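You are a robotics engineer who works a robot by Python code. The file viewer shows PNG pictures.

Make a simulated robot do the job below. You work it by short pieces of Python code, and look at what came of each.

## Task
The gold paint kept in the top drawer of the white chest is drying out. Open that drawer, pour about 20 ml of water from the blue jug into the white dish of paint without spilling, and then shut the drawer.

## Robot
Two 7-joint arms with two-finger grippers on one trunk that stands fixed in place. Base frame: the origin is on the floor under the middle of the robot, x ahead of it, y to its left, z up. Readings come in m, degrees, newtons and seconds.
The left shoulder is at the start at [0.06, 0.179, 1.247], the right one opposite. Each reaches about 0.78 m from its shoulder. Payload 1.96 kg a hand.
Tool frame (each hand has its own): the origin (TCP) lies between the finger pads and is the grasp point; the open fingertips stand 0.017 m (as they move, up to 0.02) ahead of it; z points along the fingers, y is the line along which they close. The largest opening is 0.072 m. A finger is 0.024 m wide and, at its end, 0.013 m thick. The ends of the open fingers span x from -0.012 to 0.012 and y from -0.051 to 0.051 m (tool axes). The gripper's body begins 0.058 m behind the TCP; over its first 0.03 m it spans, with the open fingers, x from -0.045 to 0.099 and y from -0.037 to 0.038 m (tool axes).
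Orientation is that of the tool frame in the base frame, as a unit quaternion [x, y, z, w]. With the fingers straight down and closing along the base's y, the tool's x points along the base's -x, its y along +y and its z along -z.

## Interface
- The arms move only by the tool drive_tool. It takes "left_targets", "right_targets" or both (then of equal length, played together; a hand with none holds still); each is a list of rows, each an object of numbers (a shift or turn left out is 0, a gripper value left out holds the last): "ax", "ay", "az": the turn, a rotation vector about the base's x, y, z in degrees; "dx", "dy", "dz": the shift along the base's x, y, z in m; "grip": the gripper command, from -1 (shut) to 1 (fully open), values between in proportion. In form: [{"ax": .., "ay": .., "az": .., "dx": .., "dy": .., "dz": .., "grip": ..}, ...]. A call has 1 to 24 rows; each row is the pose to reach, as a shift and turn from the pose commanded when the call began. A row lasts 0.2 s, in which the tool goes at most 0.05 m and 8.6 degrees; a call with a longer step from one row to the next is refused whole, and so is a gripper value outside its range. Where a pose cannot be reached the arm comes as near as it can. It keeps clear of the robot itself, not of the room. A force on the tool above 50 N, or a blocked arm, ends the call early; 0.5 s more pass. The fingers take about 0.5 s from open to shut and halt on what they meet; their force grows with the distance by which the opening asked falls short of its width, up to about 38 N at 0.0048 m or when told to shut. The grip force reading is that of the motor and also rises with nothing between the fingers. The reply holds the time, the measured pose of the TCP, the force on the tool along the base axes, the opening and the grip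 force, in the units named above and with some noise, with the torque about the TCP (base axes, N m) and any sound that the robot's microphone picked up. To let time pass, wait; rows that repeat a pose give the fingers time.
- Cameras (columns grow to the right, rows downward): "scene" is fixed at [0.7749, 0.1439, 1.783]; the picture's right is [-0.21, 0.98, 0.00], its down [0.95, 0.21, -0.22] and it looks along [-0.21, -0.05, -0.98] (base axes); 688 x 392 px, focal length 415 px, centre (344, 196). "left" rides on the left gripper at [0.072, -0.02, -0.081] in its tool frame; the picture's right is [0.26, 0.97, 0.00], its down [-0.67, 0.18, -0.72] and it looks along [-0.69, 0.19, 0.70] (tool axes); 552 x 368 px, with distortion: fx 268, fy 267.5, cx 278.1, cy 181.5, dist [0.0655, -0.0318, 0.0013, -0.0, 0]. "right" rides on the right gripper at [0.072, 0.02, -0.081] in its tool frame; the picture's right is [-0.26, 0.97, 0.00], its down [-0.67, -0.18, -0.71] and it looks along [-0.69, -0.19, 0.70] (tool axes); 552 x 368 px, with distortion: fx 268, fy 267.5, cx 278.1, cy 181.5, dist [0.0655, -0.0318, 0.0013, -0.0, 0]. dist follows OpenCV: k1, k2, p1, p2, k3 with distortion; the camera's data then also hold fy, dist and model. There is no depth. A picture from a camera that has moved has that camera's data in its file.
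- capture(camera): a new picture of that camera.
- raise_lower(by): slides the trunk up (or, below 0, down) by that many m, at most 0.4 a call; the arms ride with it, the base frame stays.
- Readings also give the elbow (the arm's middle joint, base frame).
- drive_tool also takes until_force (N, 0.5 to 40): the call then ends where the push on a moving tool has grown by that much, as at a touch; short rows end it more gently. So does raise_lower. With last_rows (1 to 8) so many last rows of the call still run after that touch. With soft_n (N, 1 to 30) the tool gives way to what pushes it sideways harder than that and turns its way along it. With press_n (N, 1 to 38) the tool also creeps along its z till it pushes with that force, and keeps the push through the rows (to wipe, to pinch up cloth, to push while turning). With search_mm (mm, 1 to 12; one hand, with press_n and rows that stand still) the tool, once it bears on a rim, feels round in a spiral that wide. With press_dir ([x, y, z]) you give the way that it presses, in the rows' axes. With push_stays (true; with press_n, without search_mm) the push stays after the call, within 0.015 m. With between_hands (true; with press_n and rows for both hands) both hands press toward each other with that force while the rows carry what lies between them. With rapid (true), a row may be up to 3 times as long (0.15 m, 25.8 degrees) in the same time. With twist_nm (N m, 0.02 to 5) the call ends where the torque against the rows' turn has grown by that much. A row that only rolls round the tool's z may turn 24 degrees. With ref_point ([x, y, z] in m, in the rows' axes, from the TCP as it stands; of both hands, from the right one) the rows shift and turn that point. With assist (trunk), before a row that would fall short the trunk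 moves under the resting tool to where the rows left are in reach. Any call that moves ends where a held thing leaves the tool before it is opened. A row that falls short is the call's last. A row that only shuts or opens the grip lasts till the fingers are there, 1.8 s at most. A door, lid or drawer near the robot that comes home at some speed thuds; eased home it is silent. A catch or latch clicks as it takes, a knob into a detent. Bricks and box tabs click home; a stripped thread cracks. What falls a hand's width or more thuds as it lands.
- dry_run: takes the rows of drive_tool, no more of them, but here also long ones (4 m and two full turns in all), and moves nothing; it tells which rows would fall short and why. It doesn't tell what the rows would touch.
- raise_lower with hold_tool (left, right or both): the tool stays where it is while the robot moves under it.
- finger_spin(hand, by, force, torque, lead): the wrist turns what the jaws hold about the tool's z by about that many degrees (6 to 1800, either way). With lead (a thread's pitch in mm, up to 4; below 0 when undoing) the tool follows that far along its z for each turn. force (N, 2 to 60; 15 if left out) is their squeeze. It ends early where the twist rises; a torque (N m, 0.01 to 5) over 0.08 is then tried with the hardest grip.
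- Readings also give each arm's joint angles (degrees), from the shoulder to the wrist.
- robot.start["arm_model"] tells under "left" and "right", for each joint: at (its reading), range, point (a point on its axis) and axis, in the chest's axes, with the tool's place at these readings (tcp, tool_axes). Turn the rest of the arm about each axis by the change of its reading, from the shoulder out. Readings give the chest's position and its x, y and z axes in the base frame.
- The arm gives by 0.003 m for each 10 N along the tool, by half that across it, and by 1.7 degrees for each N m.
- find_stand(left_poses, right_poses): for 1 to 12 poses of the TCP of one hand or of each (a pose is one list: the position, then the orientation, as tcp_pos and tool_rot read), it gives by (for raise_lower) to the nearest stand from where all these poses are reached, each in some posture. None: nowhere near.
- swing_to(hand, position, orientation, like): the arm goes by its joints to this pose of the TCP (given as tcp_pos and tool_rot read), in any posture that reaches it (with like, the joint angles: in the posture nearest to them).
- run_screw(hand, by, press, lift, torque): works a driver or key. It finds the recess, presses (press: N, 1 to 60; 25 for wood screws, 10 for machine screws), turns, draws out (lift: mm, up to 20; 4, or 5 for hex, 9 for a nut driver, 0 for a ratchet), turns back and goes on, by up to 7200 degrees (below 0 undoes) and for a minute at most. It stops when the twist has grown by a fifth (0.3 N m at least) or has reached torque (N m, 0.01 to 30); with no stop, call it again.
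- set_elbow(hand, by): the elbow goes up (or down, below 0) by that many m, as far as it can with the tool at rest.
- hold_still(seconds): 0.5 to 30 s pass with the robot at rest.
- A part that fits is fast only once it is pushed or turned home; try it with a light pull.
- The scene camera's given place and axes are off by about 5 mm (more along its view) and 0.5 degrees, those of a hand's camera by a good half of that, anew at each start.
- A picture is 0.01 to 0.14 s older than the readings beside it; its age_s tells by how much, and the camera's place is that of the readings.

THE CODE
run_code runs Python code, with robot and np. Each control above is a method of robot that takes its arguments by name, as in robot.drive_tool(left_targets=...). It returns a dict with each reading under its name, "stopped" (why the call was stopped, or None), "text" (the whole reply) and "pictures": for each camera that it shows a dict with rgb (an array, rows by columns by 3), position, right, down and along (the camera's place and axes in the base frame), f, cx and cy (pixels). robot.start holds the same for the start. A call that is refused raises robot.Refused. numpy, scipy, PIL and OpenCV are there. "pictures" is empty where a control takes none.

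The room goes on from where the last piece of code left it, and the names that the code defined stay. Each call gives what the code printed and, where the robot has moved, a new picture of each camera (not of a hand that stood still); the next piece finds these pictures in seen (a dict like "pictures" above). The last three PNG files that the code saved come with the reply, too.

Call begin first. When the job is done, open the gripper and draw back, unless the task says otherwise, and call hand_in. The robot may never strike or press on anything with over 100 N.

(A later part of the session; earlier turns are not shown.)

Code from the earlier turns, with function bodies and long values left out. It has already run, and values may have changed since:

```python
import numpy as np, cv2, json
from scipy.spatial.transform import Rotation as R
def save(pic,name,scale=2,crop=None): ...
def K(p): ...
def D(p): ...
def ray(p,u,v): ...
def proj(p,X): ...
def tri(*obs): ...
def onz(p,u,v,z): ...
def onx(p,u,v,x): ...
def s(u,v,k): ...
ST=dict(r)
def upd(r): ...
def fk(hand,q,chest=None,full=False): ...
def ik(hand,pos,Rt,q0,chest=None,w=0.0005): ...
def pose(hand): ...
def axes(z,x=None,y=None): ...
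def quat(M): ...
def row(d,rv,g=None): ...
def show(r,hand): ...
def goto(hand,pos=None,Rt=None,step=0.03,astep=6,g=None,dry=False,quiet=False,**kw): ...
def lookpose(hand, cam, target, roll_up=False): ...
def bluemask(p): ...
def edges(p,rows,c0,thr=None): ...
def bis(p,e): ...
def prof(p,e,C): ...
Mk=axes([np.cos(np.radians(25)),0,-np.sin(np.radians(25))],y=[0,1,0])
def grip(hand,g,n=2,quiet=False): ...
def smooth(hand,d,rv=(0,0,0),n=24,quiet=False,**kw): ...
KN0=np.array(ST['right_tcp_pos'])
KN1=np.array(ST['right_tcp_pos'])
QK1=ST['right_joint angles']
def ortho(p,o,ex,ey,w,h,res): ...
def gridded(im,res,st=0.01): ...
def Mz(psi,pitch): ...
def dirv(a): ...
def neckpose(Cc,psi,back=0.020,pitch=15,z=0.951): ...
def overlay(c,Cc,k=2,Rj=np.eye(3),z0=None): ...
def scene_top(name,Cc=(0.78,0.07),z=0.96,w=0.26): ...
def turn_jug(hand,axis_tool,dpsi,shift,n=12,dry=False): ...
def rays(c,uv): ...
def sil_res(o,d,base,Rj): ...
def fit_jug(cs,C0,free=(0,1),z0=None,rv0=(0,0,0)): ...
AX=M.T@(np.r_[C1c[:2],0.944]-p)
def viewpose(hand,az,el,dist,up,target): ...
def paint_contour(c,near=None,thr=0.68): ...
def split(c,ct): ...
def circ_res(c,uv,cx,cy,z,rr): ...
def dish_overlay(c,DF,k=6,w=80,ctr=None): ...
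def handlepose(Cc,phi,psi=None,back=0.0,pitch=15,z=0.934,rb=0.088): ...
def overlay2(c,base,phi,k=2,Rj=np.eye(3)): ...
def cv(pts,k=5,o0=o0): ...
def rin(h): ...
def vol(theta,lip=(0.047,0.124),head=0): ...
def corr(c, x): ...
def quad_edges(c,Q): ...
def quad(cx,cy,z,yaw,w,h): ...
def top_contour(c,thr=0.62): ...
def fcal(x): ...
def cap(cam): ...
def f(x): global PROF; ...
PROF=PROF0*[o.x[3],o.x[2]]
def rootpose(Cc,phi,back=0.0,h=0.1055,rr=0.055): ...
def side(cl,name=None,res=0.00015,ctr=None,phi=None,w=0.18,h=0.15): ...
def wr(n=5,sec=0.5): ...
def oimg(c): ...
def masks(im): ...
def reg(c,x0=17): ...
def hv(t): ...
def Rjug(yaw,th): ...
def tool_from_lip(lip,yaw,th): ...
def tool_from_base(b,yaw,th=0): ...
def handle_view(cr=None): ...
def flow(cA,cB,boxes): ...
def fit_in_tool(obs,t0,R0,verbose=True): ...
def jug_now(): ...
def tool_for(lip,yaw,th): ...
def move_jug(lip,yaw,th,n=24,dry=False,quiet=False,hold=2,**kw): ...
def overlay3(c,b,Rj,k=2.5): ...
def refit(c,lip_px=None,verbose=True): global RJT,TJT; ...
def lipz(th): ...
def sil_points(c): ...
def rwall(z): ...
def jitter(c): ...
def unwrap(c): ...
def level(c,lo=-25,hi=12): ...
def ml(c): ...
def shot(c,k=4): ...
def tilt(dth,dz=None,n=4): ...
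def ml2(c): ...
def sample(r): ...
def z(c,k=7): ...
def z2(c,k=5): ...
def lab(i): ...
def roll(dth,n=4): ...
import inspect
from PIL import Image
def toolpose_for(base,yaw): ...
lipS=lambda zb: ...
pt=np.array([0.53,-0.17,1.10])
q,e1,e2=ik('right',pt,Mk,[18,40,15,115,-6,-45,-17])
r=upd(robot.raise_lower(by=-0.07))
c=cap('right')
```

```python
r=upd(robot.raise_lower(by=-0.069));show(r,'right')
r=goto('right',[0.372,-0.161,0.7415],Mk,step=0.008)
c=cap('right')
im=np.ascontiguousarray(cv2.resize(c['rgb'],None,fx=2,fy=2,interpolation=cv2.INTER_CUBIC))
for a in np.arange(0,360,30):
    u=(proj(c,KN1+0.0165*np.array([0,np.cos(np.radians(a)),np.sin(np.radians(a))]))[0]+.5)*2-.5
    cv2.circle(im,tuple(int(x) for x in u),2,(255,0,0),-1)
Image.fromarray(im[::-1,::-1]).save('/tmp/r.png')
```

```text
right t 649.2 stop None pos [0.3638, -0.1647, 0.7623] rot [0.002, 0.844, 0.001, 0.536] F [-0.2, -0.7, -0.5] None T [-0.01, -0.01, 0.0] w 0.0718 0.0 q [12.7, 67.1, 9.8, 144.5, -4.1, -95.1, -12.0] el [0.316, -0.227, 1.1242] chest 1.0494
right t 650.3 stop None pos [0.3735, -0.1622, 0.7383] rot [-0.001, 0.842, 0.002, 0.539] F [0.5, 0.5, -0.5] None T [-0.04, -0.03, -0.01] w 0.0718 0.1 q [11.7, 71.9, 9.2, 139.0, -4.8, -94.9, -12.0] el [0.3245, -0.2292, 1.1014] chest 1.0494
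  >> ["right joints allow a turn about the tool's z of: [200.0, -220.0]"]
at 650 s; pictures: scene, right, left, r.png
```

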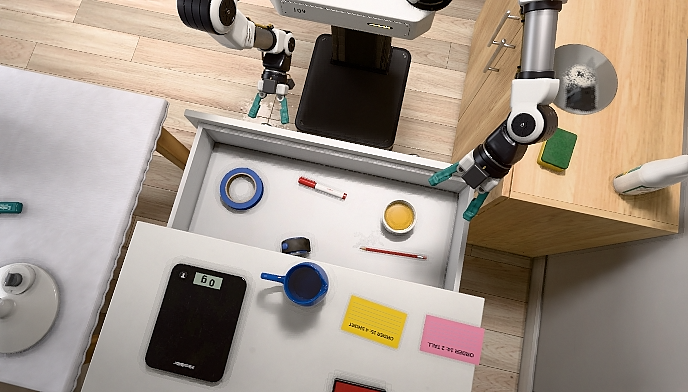

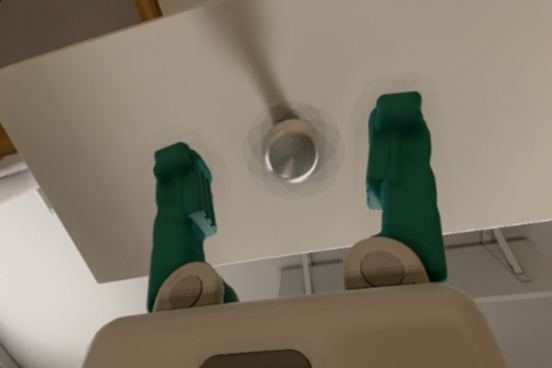

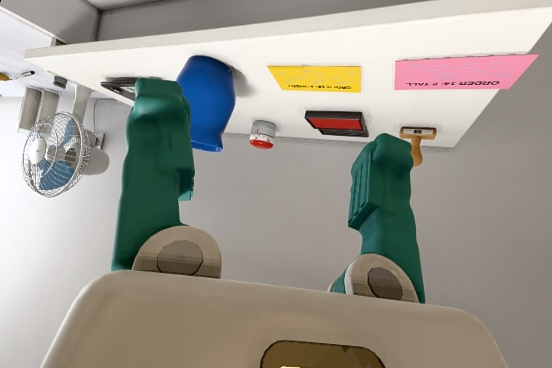

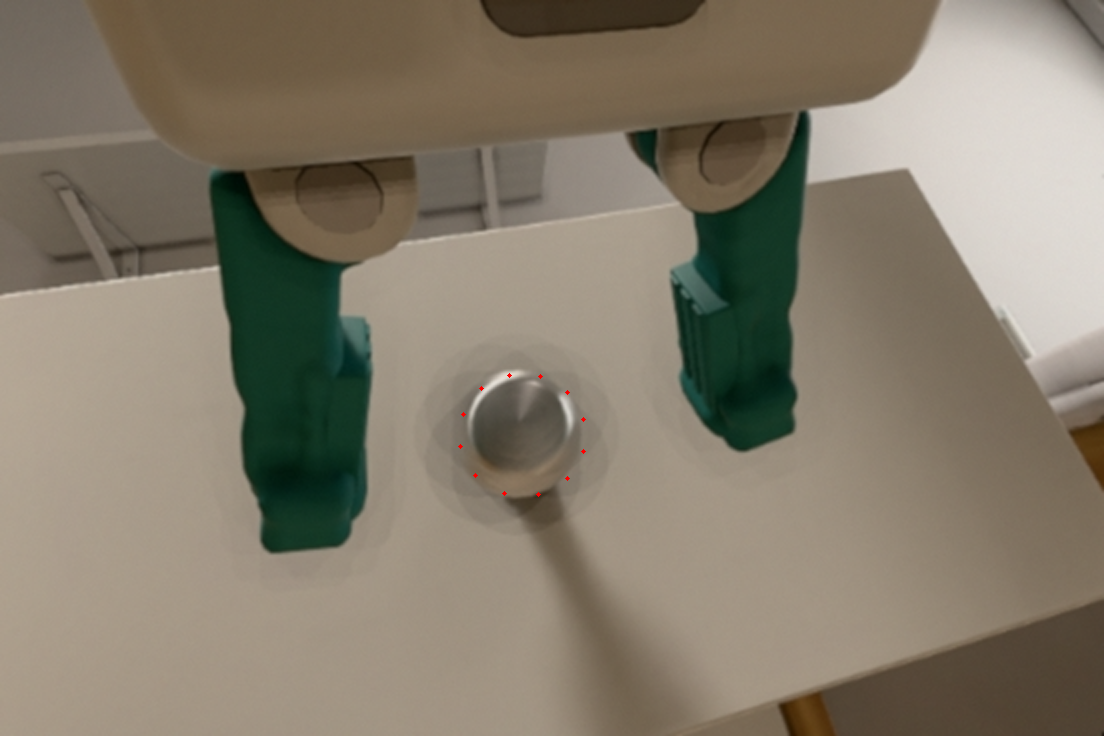

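```python
r=goto('right',KN1,Mk,step=0.006)
r=upd(robot.drive_tool(right_targets=[{'grip':float(g)} for g in [0.6,0.3,0.1,-0.1,-0.3,-0.3]]));show(r,'right')
r=upd(robot.hold_still(seconds=0.5));show(r,'right')
p,M=pose('right')
print(goto('right',KN0,Mk,dry=True))
r=smooth('right',[0.07,0,0],n=20)
r=upd(robot.hold_still(seconds=0.5));show(r,'right')
if np.linalg.norm(r['right_mean force'])<10:
    r=smooth('right',[0.09,0,0],n=22)
    r=upd(robot.hold_still(seconds=0.5));show(r,'right')
```

```text
right t 651.8 stop None pos [0.4031, -0.1614, 0.7416] rot [0.0, 0.844, 0.001, 0.536] F [0.2, 0.1, -0.5] None T [0.02, 0.03, 0.0] w 0.0718 0.1 q [11.8, 68.1, 10.6, 136.2, -3.0, -87.9, -12.0] el [0.3198, -0.2265, 1.1193] chest 1.0494
  >> ["right joints allow a turn about the tool's z of: [290.0, -230.0]"]
right t 653.9 stop None pos [0.4034, -0.1612, 0.742] rot [-0.001, 0.844, 0.001, 0.536] F [0.8, 3.4, 0.2] [-0.09, 0.9, -0.04] T [0.03, 0.0, -0.05] w 0.0342 35.6 q [11.8, 68.0, 10.6, 136.2, -3.0, -87.8, -12.0] el [0.3198, -0.2265, 1.1193] chest 1.0494
  >> ["right joints allow a turn about the tool's z of: [290.0, -230.0]"]
right t 654.4 stop None pos [0.4034, -0.1612, 0.742] rot [-0.001, 0.844, 0.001, 0.536] F [-0.5, 2.0, 0.8] [-0.62, 2.7, -0.17] T [0.0, 0.01, -0.06] w 0.0342 35.4 q [11.8, 68.0, 10.6, 136.2, -3.0, -87.8, -12.0] el [0.3198, -0.2265, 1.1193] chest 1.0494
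every row is in reach
right t 658.6 stop None pos [0.4715, -0.1611, 0.7428] rot [-0.001, 0.843, 0.001, 0.537] F [-4.0, -0.8, 2.5] None T [0.01, 0.03, 0.02] w 0.0342 35.5 q [11.2, 65.2, 11.7, 125.6, -1.3, -74.6, -11.9] el [0.3148, -0.2204, 1.1307] chest 1.0494
  >> ["right joints allow a turn about the tool's z of: [270.0, -230.0]"]
right t 659.1 stop None pos [0.4718, -0.1611, 0.7428] rot [-0.001, 0.843, 0.001, 0.537] F [-4.1, 0.2, 2.5] [-4.39, -1.28, 2.21] T [0.01, 0.01, 0.04] w 0.0342 35.5 q [11.2, 65.2, 11.7, 125.5, -1.4, -74.6, -11.9] el [0.3148, -0.2204, 1.1307] chest 1.0494
right t 663.8 stop None pos [0.563, -0.1618, 0.7439] rot [-0.001, 0.843, 0.001, 0.538] F [-2.9, -2.6, 6.4] None T [0.02, -0.05, 0.04] w 0.0342 34.9 q [9.7, 66.9, 12.1, 107.5, 0.1, -58.6, -12.2] el [0.3182, -0.2144, 1.1241] chest 1.0486
  >> ["right joints allow a turn about the tool's z of: [240.0, -230.0]"]
right t 664.3 stop None pos [0.563, -0.1618, 0.7439] rot [-0.001, 0.843, 0.001, 0.538] F [-3.2, -3.1, 6.9] [-3.9, -2.17, 6.82] T [0.01, -0.09, 0.02] w 0.0342 35.6 q [9.7, 66.9, 12.1, 107.5, 0.1, -58.6, -12.2] el [0.3184, -0.2133, 1.1255] chest 1.0486
at 664 s; pictures: scene, right
```

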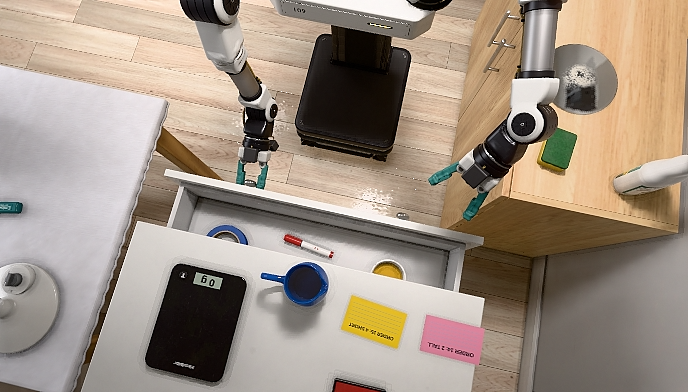

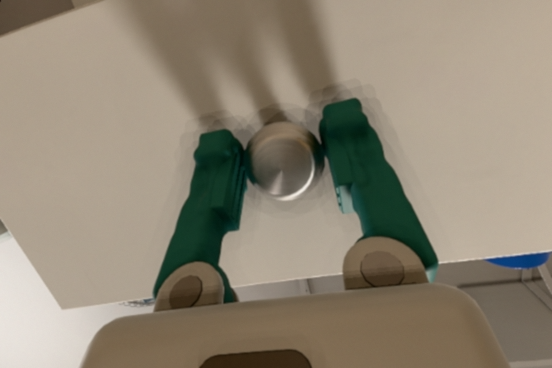

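```python
r=smooth('right',[0.128,0,0.001],n=24)
r=upd(robot.hold_still(seconds=0.5));show(r,'right')
s0=robot.start['pictures']['scene']['rgb'];s1=cap('scene')['rgb']
Image.fromarray(np.vstack([cv2.resize(np.ascontiguousarray(s[60:330,130:520]),None,fx=2.5,fy=2.5,interpolation=cv2.INTER_CUBIC) for s in (s0,s1)])).save('/tmp/cmp.png')
```

```text
right t 669.5 stop None pos [0.6903, -0.1609, 0.7433] rot [-0.001, 0.844, 0.001, 0.537] F [-2.3, -1.8, 0.6] None T [0.03, -0.02, 0.06] w 0.0342 35.3 q [5.9, 77.8, 11.4, 72.5, 2.6, -34.9, -13.6] el [0.3313, -0.1977, 1.0744] chest 1.05
  >> ["right joints allow a turn about the tool's z of: [200.0, -220.0]"]
right t 670.0 stop None pos [0.6904, -0.1609, 0.7433] rot [-0.001, 0.844, 0.001, 0.537] F [-1.9, -2.4, 1.1] [-2.3, -1.72, 0.44] T [-0.02, 0.01, 0.04] w 0.0342 35.7 q [5.9, 77.9, 11.4, 72.4, 2.6, -34.9, -13.6] el [0.3313, -0.1977, 1.0744] chest 1.05
at 670 s; pictures: scene, right, cmp.png
```

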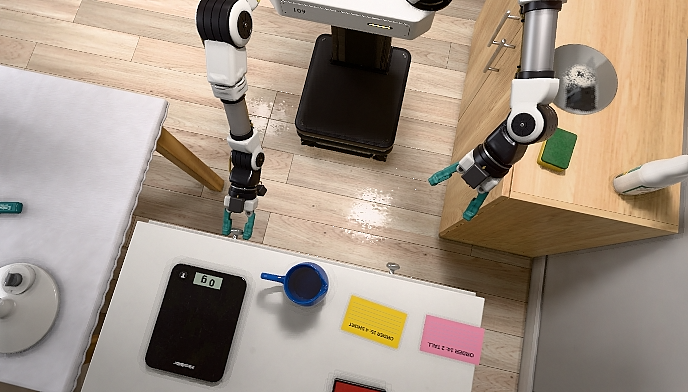

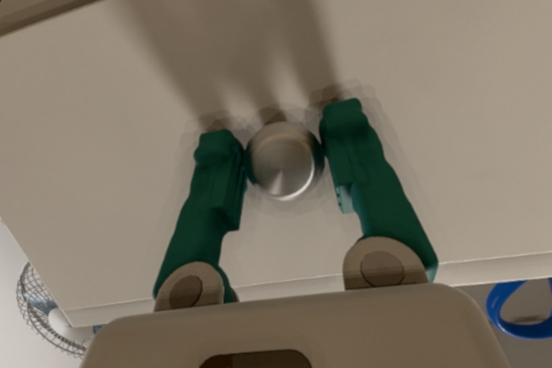

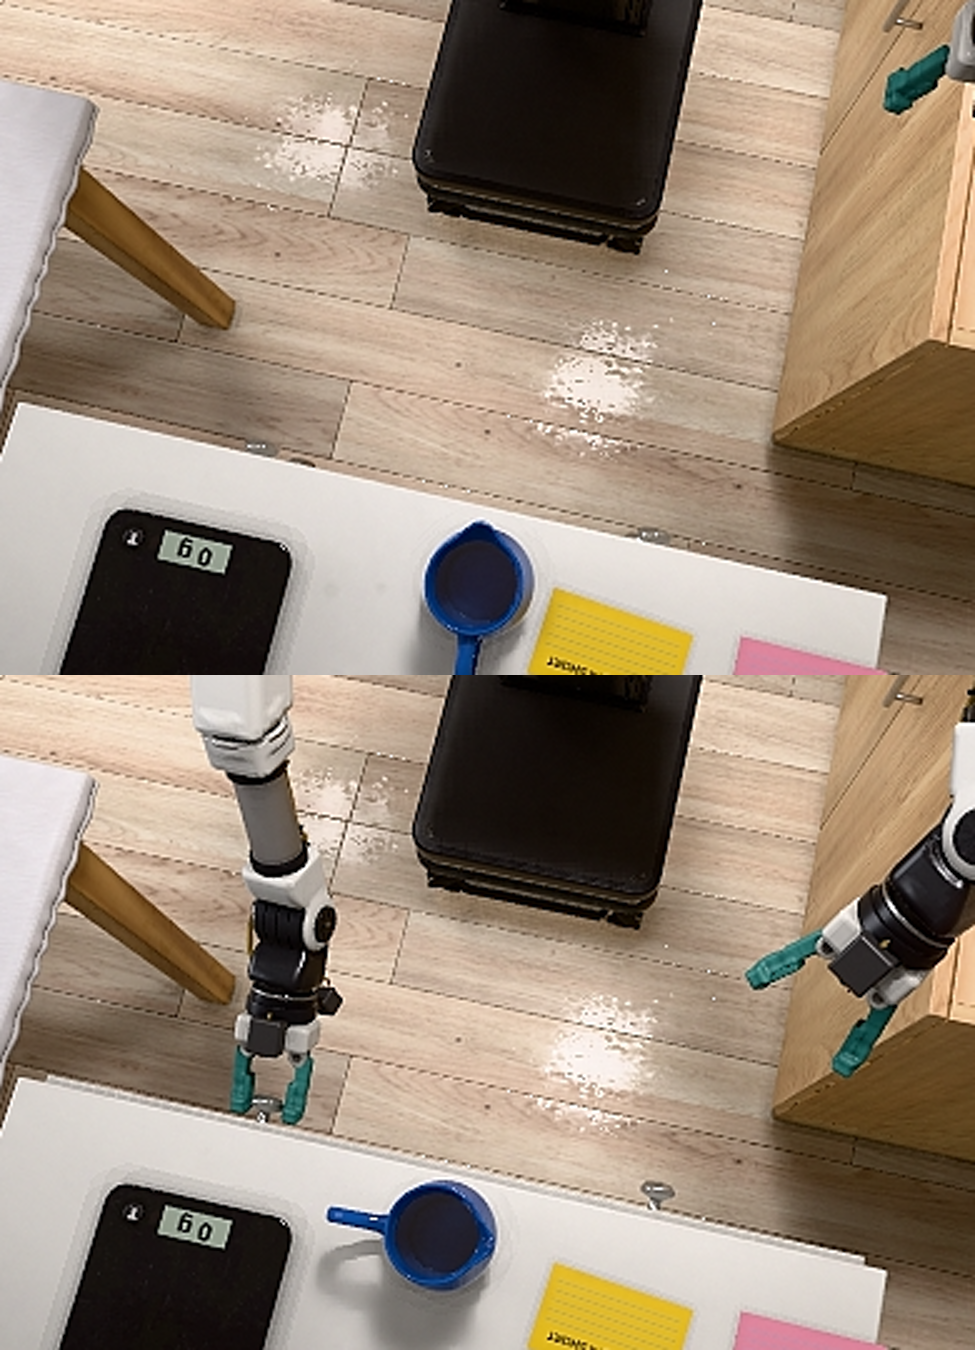

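```python
r=upd(robot.drive_tool(right_targets=[row([0.0012*k,0,0],[0,0,0]) for k in range(1,25)],until_force=8));show(r,'right')
print(r['text'][-400:])
r=upd(robot.hold_still(seconds=0.6));show(r,'right')
```

```text
right t 675.0 stop stopped in row 22 (right hand): the force on the tool changed by as much as was asked; the commanded pose now lies on the row's line, as far along as the tool got pos [0.7116, -0.1609, 0.7428] rot [-0.001, 0.843, 0.001, 0.538] F [-4.1, -2.2, 2.2] None T [0.01, -0.06, 0.08] w 0.0334 35.4 q [5.0, 81.2, 11.1, 64.3, 2.9, -30.3, -13.8] el [0.3339, -0.1939, 1.0561] chest 1.05
  >> ["right joints allow a turn about the tool's z of: [190.0, -210.0]", 'heard: click', "stopped in row 22 (right hand): the force on the tool changed by as much as was asked; the commanded pose now lies on the row's line, as far along as the tool got"]
t joints allow a turn about the tool's z of: [190.0, -210.0]
trunk travel left (down, up): [-0.595, 0.395]
chest position: [0.0011, -0.0004, 1.05]
chest axes: [[1.0, 0.0, -0.0017], [0.0, 1.0, -0.0003], [0.0017, 0.0003, 1.0]]
heard: click
stopped in row 22 (right hand): the force on the tool changed by as much as was asked; the commanded pose now lies on the row's line, as far along as the tool got
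right t 675.6 stop None pos [0.7116, -0.1609, 0.7428] rot [-0.001, 0.843, 0.001, 0.538] F [-2.2, -2.6, 1.0] [-3.56, -2.37, 1.53] T [-0.01, -0.02, -0.01] w 0.0334 34.8 q [5.0, 81.2, 11.1, 64.4, 2.9, -30.3, -13.8] el [0.33, -0.1958, 1.0568] chest 1.05
at 676 s; pictures: scene, right
```

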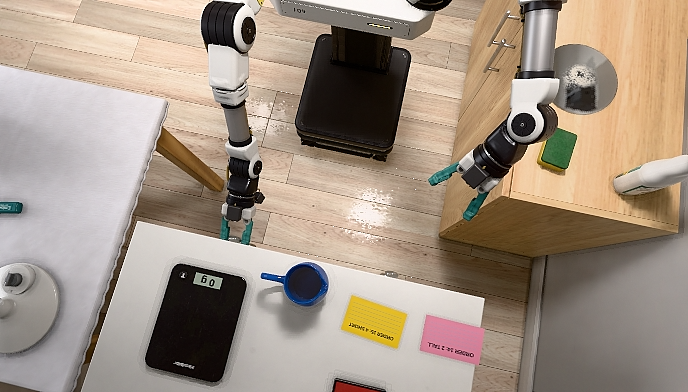

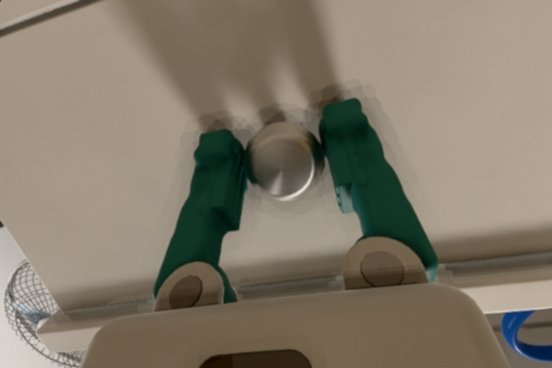

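```python
r=upd(robot.drive_tool(right_targets=[row([0.0005*k,0,0],[0,0,0]) for k in range(1,9)],until_force=5));show(r,'right')
r=upd(robot.hold_still(seconds=0.5));show(r,'right')
r=upd(robot.drive_tool(right_targets=[{'grip':float(g)} for g in [0.0,0.3,0.7,1,1]]));show(r,'right')
p,M=pose('right')
r=goto('right',p+[-0.09,0,0.01],step=0.012)
c=cap('right');Image.fromarray(c['rgb'][::-1,::-1]).resize((1104,736),Image.LANCZOS).save('/tmp/r.png')
```

```text
right t 676.8 stop stopped in row 4 (right hand): the force on the tool changed by as much as was asked; the commanded pose now lies on the row's line, as far along as the tool got pos [0.7116, -0.1609, 0.7428] rot [-0.001, 0.844, 0.001, 0.537] F [-4.0, -2.4, 1.9] None T [0.02, 0.0, 0.06] w 0.0334 34.5 q [5.0, 81.2, 11.1, 64.3, 2.9, -30.2, -13.8] el [0.3331, -0.1938, 1.0586] chest 1.05
  >> ["right joints allow a turn about the tool's z of: [190.0, -210.0]", "stopped in row 4 (right hand): the force on the tool changed by as much as was asked; the commanded pose now lies on the row's line, as far along as the tool got"]
right t 677.3 stop None pos [0.7116, -0.1609, 0.7428] rot [-0.001, 0.844, 0.001, 0.537] F [-2.7, -2.1, 1.6] [-3.33, -2.54, 1.71] T [-0.01, -0.03, 0.01] w 0.0334 34.9 q [5.0, 81.2, 11.1, 64.4, 2.9, -30.3, -13.8] el [0.3306, -0.1965, 1.059] chest 1.05
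right t 679.3 stop None pos [0.712, -0.1613, 0.7432] rot [-0.002, 0.845, 0.001, 0.535] F [0.6, 0.2, 0.3] [-0.64, -0.24, 0.33] T [-0.01, 0.02, -0.01] w 0.0719 0.1 q [4.9, 81.3, 11.0, 64.0, 3.0, -29.9, -13.8] el [0.3319, -0.1928, 1.0565] chest 1.05
  >> ["right joints allow a turn about the tool's z of: [190.0, -210.0]"]
right t 681.4 stop None pos [0.6231, -0.1619, 0.7534] rot [-0.002, 0.845, 0.001, 0.535] F [0.0, 0.4, 1.2] None T [-0.02, 0.02, 0.01] w 0.0719 0.0 q [7.7, 68.2, 11.3, 94.8, 1.6, -47.2, -12.0] el [0.3248, -0.2068, 1.1181] chest 1.05
  >> ["right joints allow a turn about the tool's z of: [230.0, -230.0]"]
at 681 s; pictures: scene, right, r.png
```

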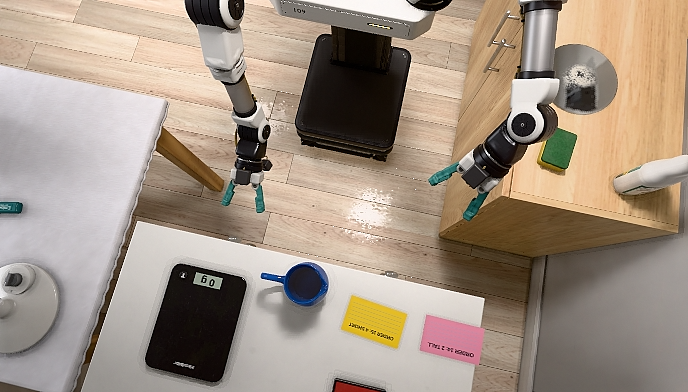

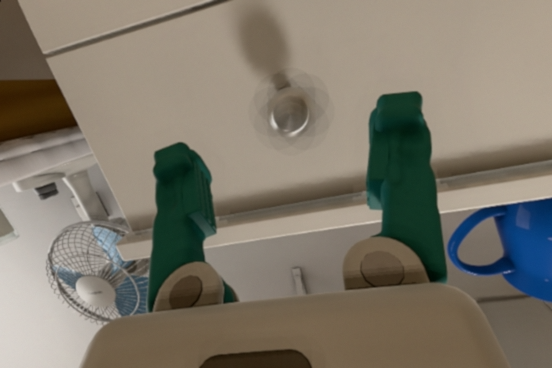

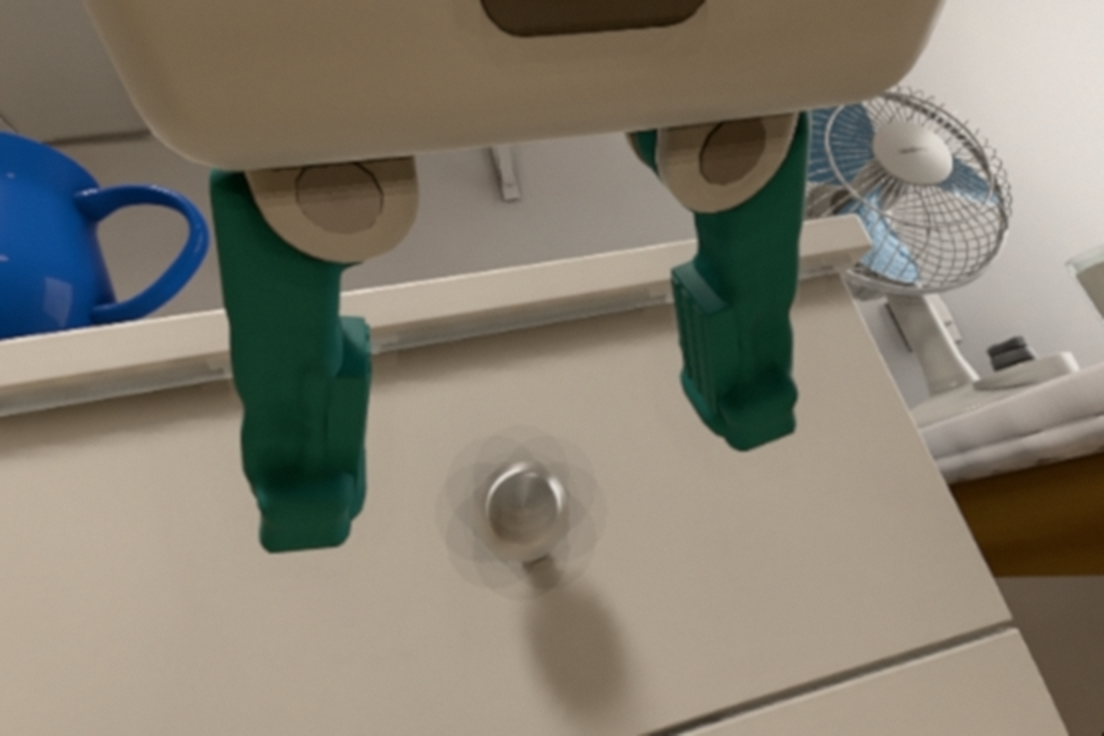

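```python
import linecache
ks=[k for k,v in linecache.cache.items() if len(v)>2 and any('neckpose(' in l or 'turn_jug(' in l for l in v[2])]
print(ks)
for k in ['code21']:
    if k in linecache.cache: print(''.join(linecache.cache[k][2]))
print(np.round(PROF,4).tolist(), AX)
r=goto('right',[0.52,-0.22,0.86],step=0.025)
C6=np.array([0.783,0.0565])
for psi in (-45,-30,-15,20):
    p,M=neckpose(C6,psi,back=0.022,z=0.9495);print(psi,goto('left',p,M,dry=True))
p,M=neckpose(C6,-30,back=0.085,z=0.951)
t=goto('left',p,M,dry=True);print(t)
if t.startswith('every'): r=goto('left',p,M,step=0.015,astep=4)
r=upd(robot.hold_still(seconds=0.6))
c=cap('left');bb,_=fit_jug([c],C6)
Image.fromarray(overlay(c,bb)).save('/tmp/a.png')
cS,im=scene_top('/tmp/b.png',(0.78,0.05),0.96,0.26)
```

```text
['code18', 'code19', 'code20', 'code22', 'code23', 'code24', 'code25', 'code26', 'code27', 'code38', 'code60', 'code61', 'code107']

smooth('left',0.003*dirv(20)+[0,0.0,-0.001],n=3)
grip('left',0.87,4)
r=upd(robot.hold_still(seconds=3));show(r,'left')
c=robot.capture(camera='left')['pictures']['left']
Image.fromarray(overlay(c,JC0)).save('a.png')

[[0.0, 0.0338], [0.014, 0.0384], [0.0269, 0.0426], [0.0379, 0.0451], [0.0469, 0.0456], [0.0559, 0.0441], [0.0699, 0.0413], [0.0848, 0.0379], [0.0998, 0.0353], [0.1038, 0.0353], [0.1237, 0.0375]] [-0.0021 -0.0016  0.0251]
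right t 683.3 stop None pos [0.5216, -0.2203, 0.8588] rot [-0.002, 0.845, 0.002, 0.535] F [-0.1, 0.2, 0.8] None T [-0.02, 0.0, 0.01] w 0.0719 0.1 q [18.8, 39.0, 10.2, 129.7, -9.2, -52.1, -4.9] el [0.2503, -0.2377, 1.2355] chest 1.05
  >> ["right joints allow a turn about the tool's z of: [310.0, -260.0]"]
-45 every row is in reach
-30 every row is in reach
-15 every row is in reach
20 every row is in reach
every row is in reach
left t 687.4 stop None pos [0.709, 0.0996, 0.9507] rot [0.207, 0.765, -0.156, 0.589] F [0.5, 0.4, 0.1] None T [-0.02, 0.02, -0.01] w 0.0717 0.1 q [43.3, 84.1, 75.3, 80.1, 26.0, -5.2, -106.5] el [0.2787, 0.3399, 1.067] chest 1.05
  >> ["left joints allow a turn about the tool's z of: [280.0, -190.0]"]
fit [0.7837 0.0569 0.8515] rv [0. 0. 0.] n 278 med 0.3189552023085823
at 688 s; pictures: scene, right, left, a.png, b.png
```

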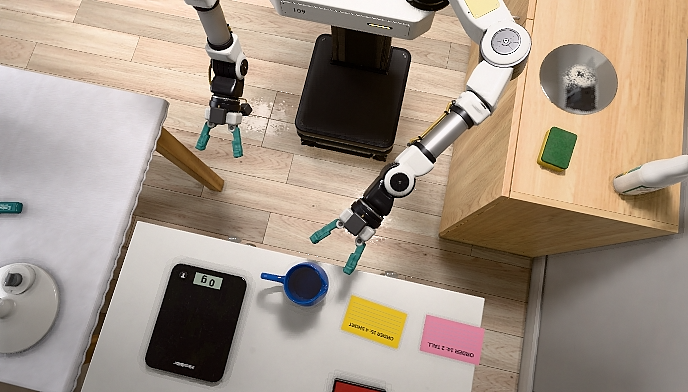

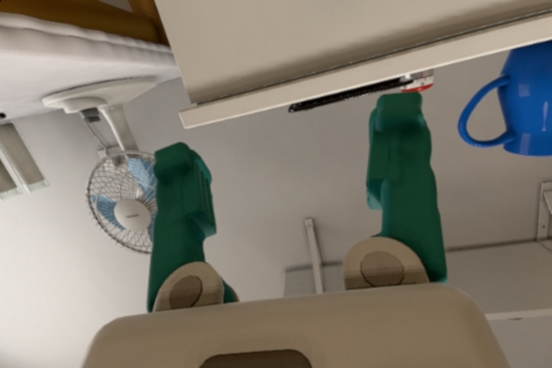

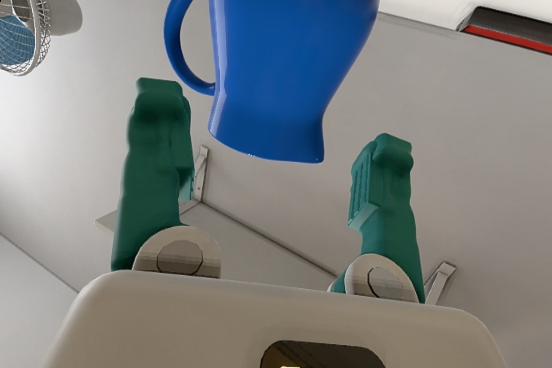

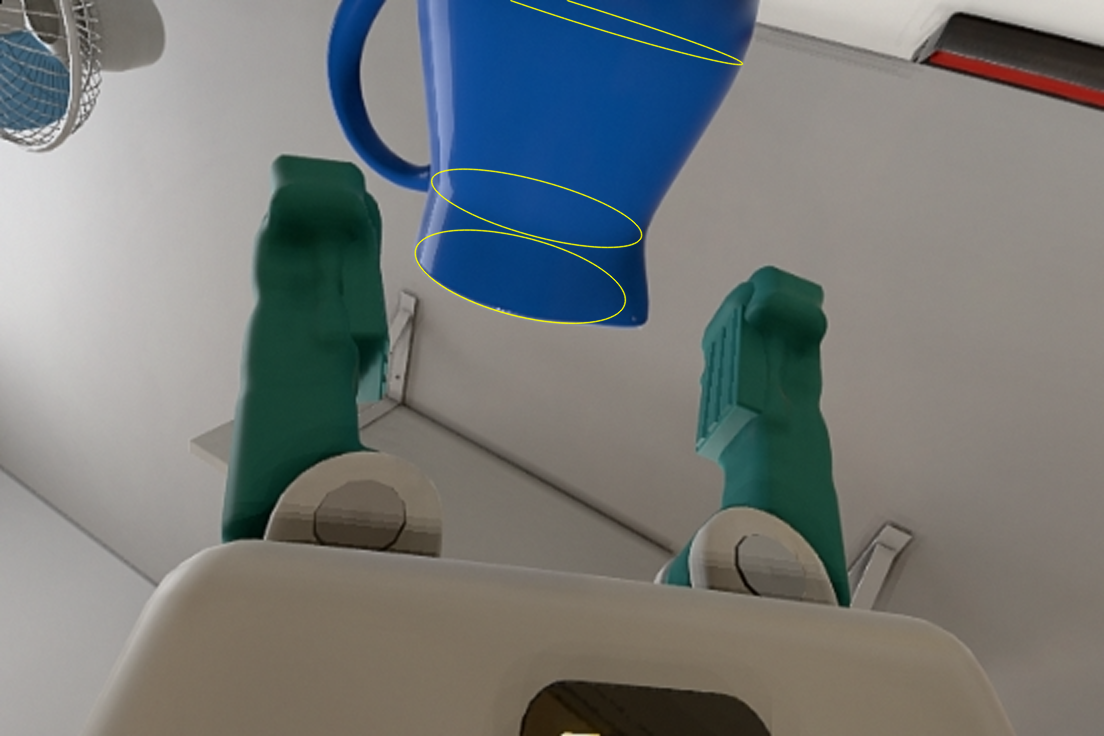

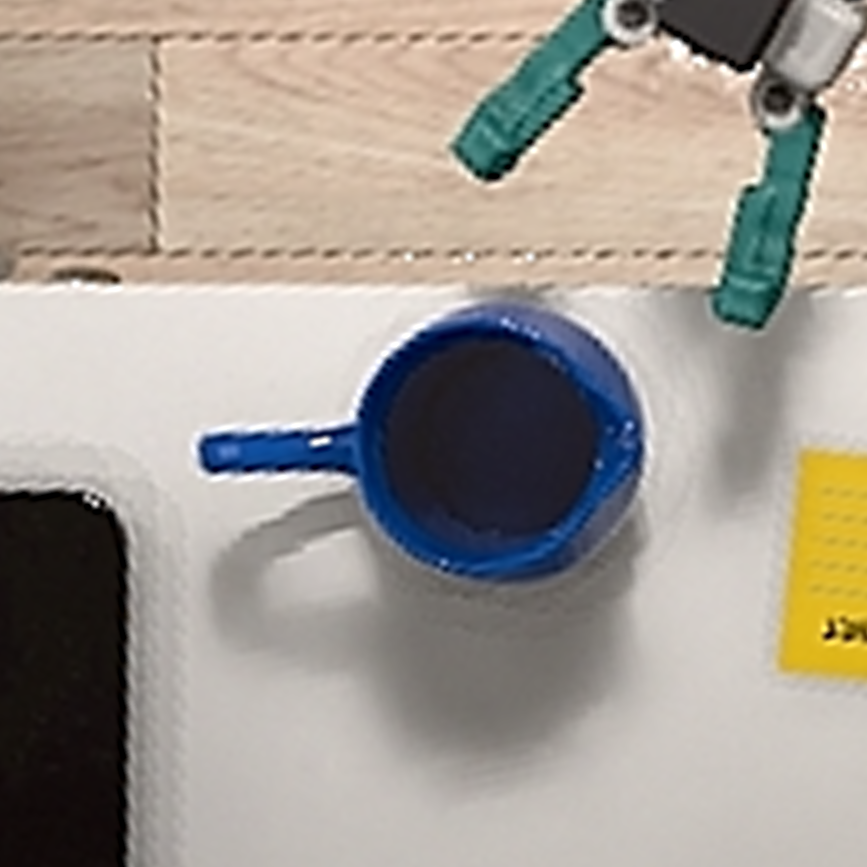

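```python
C6=bb[:2].copy()
p,M=neckpose(C6,-45,back=0.075,z=0.9485);print(goto('left',p,M,dry=True))
goto('left',p,M,step=0.01,astep=3)
r=upd(robot.hold_still(seconds=0.5))
c=cap('left');b1,_=fit_jug([c],C6)
if np.linalg.norm(b1[:2]-C6)<0.003:
    p,M=neckpose(b1,-45,back=0.025,z=0.9485)
    goto('left',p-0.015*dirv(-45),M,step=0.008)
    r=upd(robot.hold_still(seconds=0.5))
    c=cap('left');b2,_=fit_jug([c],b1)
    pp,MM=pose('left');print('axis in tool',MM.T@(np.r_[b2[:2],0.944]-pp))
Image.fromarray(overlay(c,b2)).save('/tmp/a.png')
cS,im=scene_top('/tmp/b.png',(0.77,0.06),0.96,0.2)
```

```text
every row is in reach
left t 689.6 stop None pos [0.73, 0.1102, 0.9498] rot [0.304, 0.733, -0.233, 0.562] F [-0.5, 0.0, -0.4] None T [-0.01, 0.0, 0.03] w 0.0717 0.0 q [32.8, 79.6, 60.3, 57.3, 28.9, 26.4, -101.1] el [0.3009, 0.2976, 1.0844] chest 1.0514
  >> ["left joints allow a turn about the tool's z of: [110.0, -290.0]"]
fit [0.7829 0.0573 0.8515] rv [0. 0. 0.] n 214 med 0.3565962998139591
left t 691.5 stop None pos [0.758, 0.0841, 0.9485] rot [0.303, 0.734, -0.232, 0.562] F [0.3, -0.1, -1.1] None T [-0.01, 0.0, 0.04] w 0.0717 0.2 q [22.2, 82.7, 56.7, 42.0, 27.6, 30.5, -95.7] el [0.3218, 0.2529, 1.0648] chest 1.0514
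  >> ["left joints allow a turn about the tool's z of: [90.0, -280.0]"]
fit [0.7843 0.0578 0.8515] rv [0. 0. 0.] n 212 med 0.41117180695003297
axis in tool [-0.0055  0.0004  0.0368]
at 692 s; pictures: scene, left, a.png, b.png
```

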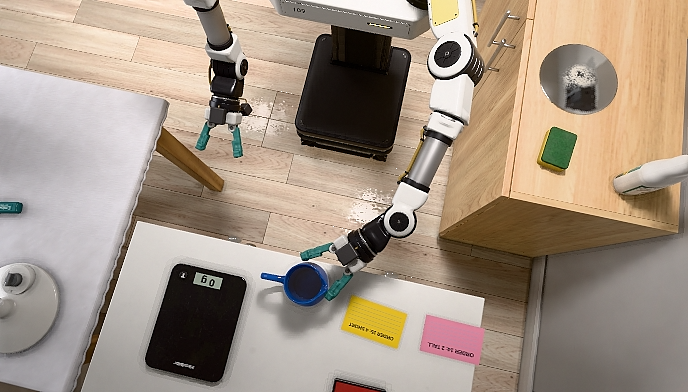

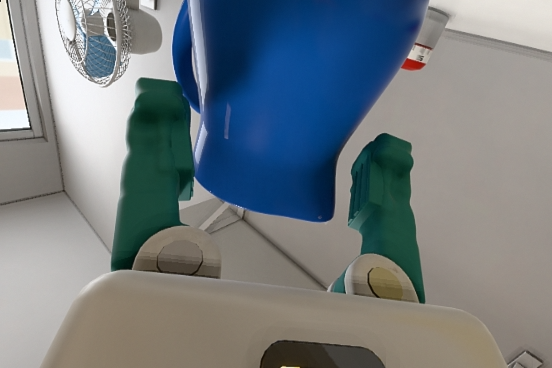

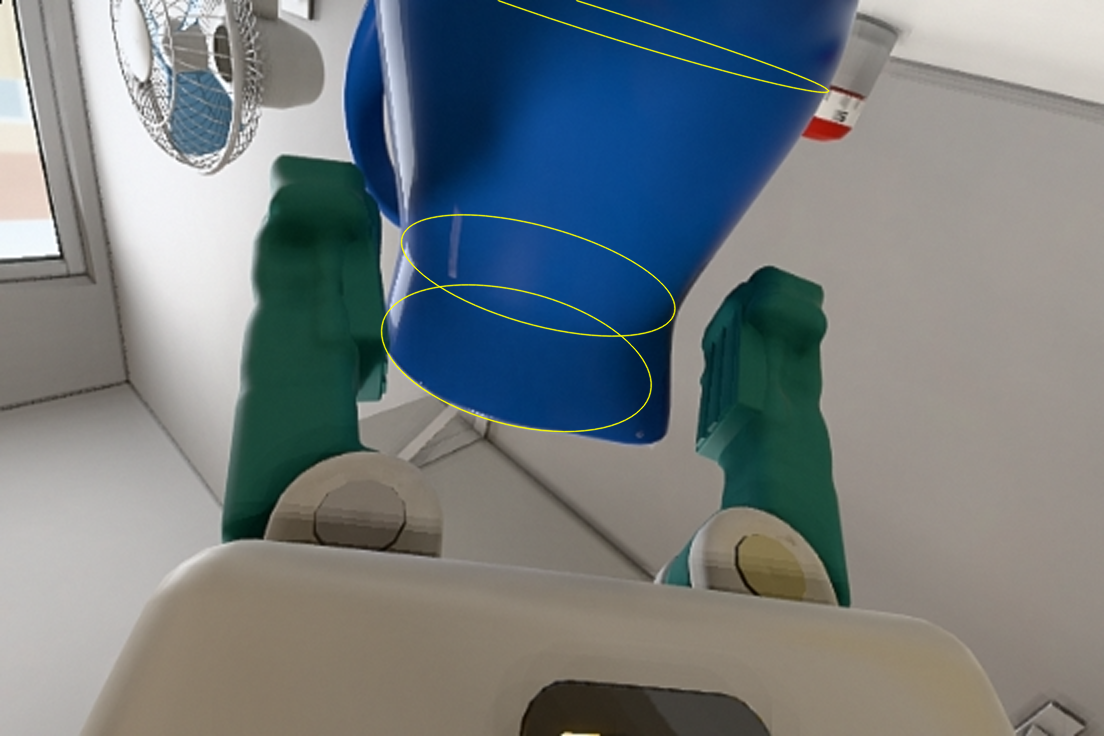

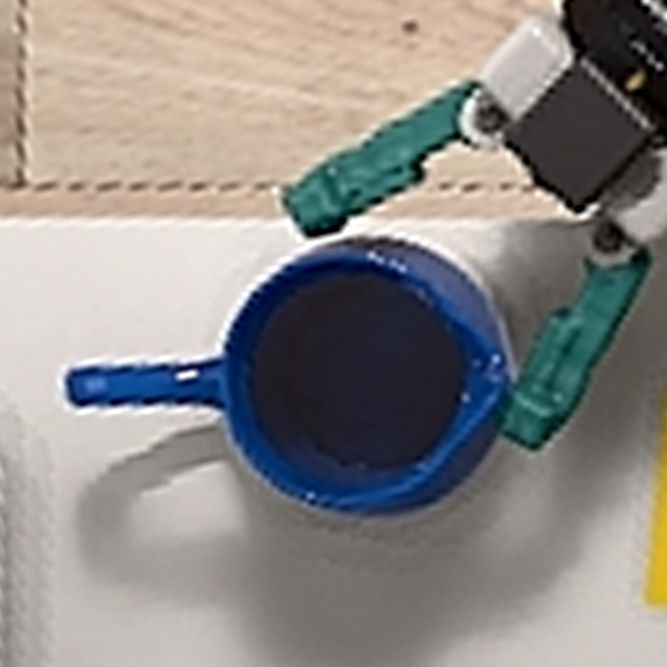

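```python
pp,MM=pose('left')
r=goto('left',pp+0.0145*dirv(-45),step=0.003,until_force=2)
r=upd(robot.hold_still(seconds=0.5));show(r,'left')
c=cap('left');b3,_=fit_jug([c],b2)
pp,MM=pose('left');print('axis in tool',MM.T@(np.r_[b3[:2],0.944]-pp))
grip('left',0.87,4)
r=upd(robot.hold_still(seconds=1.5));show(r,'left')
c=cap('left');b4,_=fit_jug([c],b3)
pp,MM=pose('left');AX=MM.T@(np.r_[b4[:2],0.944]-pp);print(AX)
print(turn_jug('left',AX,60,[0.006,0.027,0],n=20,dry=True))
Image.fromarray(overlay(c,b4)).save('/tmp/a.png')
cS,im=scene_top('/tmp/b.png',(0.77,0.06),0.96,0.2)
```

```text
left t 694.1 stop None pos [0.7667, 0.0745, 0.9483] rot [0.303, 0.734, -0.232, 0.562] F [0.5, -0.5, 0.2] None T [-0.03, 0.0, -0.04] w 0.0717 0.0 q [17.3, 84.8, 55.0, 33.8, 26.9, 33.0, -92.9] el [0.3264, 0.2309, 1.0544] chest 1.0514
  >> ["left joints allow a turn about the tool's z of: [90.0, -270.0]"]
left t 694.6 stop None pos [0.7665, 0.0749, 0.948] rot [0.303, 0.734, -0.232, 0.562] F [0.3, 0.3, 0.4] [0.14, -0.1, -0.14] T [0.03, -0.01, 0.01] w 0.0717 0.0 q [17.4, 84.7, 55.0, 34.0, 26.9, 32.9, -93.0] el [0.3264, 0.2309, 1.0544] chest 1.0514
fit [0.7832 0.057  0.8515] rv [0. 0. 0.] n 198 med 0.5345995445869938
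axis in tool [-0.0025 -0.0009  0.0247]
left t 696.0 stop None pos [0.7659, 0.075, 0.9478] rot [0.303, 0.734, -0.233, 0.562] F [1.2, 1.1, 1.8] [-0.55, 0.38, 0.35] T [0.0, 0.01, 0.0] w 0.0684 6.6 q [17.2, 84.8, 54.8, 33.5, 26.8, 33.3, -92.7] el [0.329, 0.2332, 1.0556] chest 1.0514
  >> ["left joints allow a turn about the tool's z of: [90.0, -270.0]"]
left t 697.5 stop None pos [0.7658, 0.075, 0.9478] rot [0.304, 0.733, -0.234, 0.561] F [0.5, 1.1, 1.3] [0.19, 1.21, 0.88] T [-0.02, 0.0, 0.0] w 0.0684 6.3 q [17.2, 84.8, 54.8, 33.5, 26.8, 33.3, -92.7] el [0.329, 0.2332, 1.0556] chest 1.0514
fit [0.7832 0.0574 0.8515] rv [0. 0. 0.] n 195 med 0.6798342295102344
[-0.0028 -0.      0.0249]
every row is in reach
at 698 s; pictures: scene, left, a.png, b.png
```

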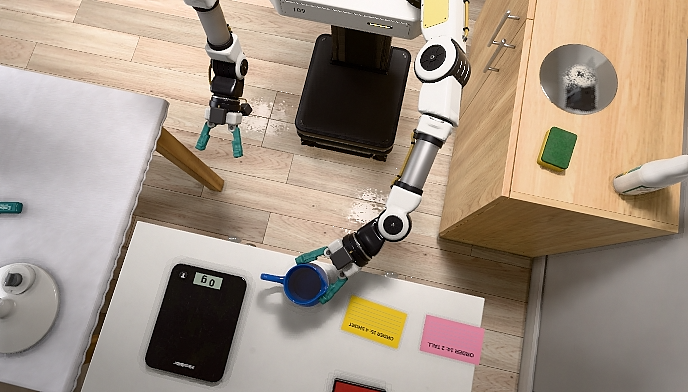

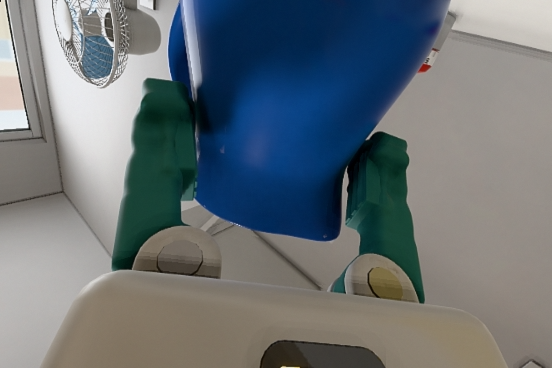

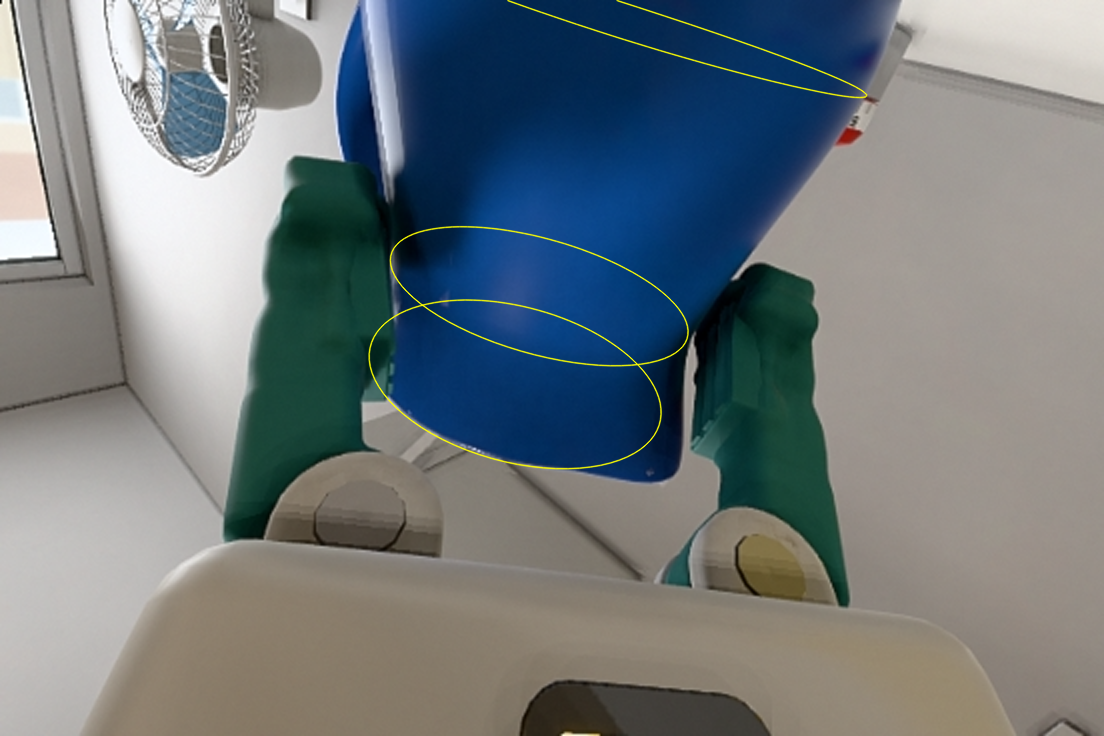

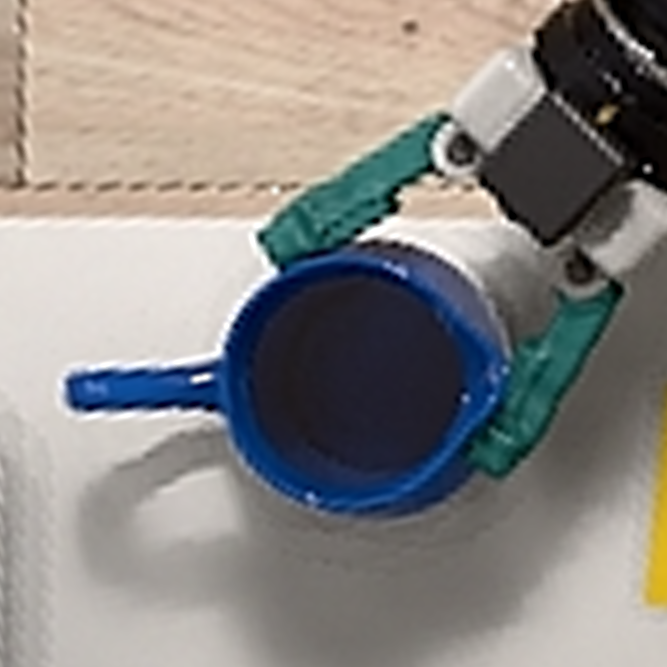

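```python
grip('left',0.835,4)
r=upd(robot.hold_still(seconds=1.0));show(r,'left')
if ST['left_finger_force']>10:
    turn_jug('left',AX,20,[0.001,0.008,0.0005],n=14)
c=cap('left');pp,MM=pose('left');Cn=pp+MM@AX;print(Cn);b5,_=fit_jug([c],Cn)
Image.fromarray(overlay(c,b5)).save('/tmp/a.png')
cS,im=scene_top('/tmp/b.png',(0.78,0.06),0.96,0.22)
```

```text
left t 699.5 stop stopped in row 4 (left hand): the held thing left the tool; the commanded pose is now the measured one pos [0.7659, 0.0745, 0.9476] rot [0.304, 0.733, -0.234, 0.561] F [-0.2, -0.4, 1.2] [-0.97, 0.78, 1.08] T [0.01, -0.02, -0.02] w 0.0663 1.9 q [17.0, 85.1, 54.9, 33.0, 26.8, 33.8, -92.8] el [0.3288, 0.2321, 1.0541] chest 1.0514
  >> ["left joints allow a turn about the tool's z of: [90.0, -270.0]", 'stopped in row 4 (left hand): the held thing left the tool; the commanded pose is now the measured one']
left t 700.5 stop None pos [0.7658, 0.0747, 0.9475] rot [0.304, 0.733, -0.235, 0.561] F [-0.4, 0.0, 0.2] [-0.21, -0.05, 0.79] T [0.0, -0.02, 0.03] w 0.0663 1.1 q [17.0, 85.1, 54.9, 33.0, 26.8, 33.8, -92.8] el [0.3288, 0.2321, 1.0541] chest 1.0514
[0.7832 0.0571 0.9437]
fit [0.7855 0.0549 0.8515] rv [0. 0. 0.] n 203 med 0.5438451213335624
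at 700 s; pictures: scene, a.png, b.png
```

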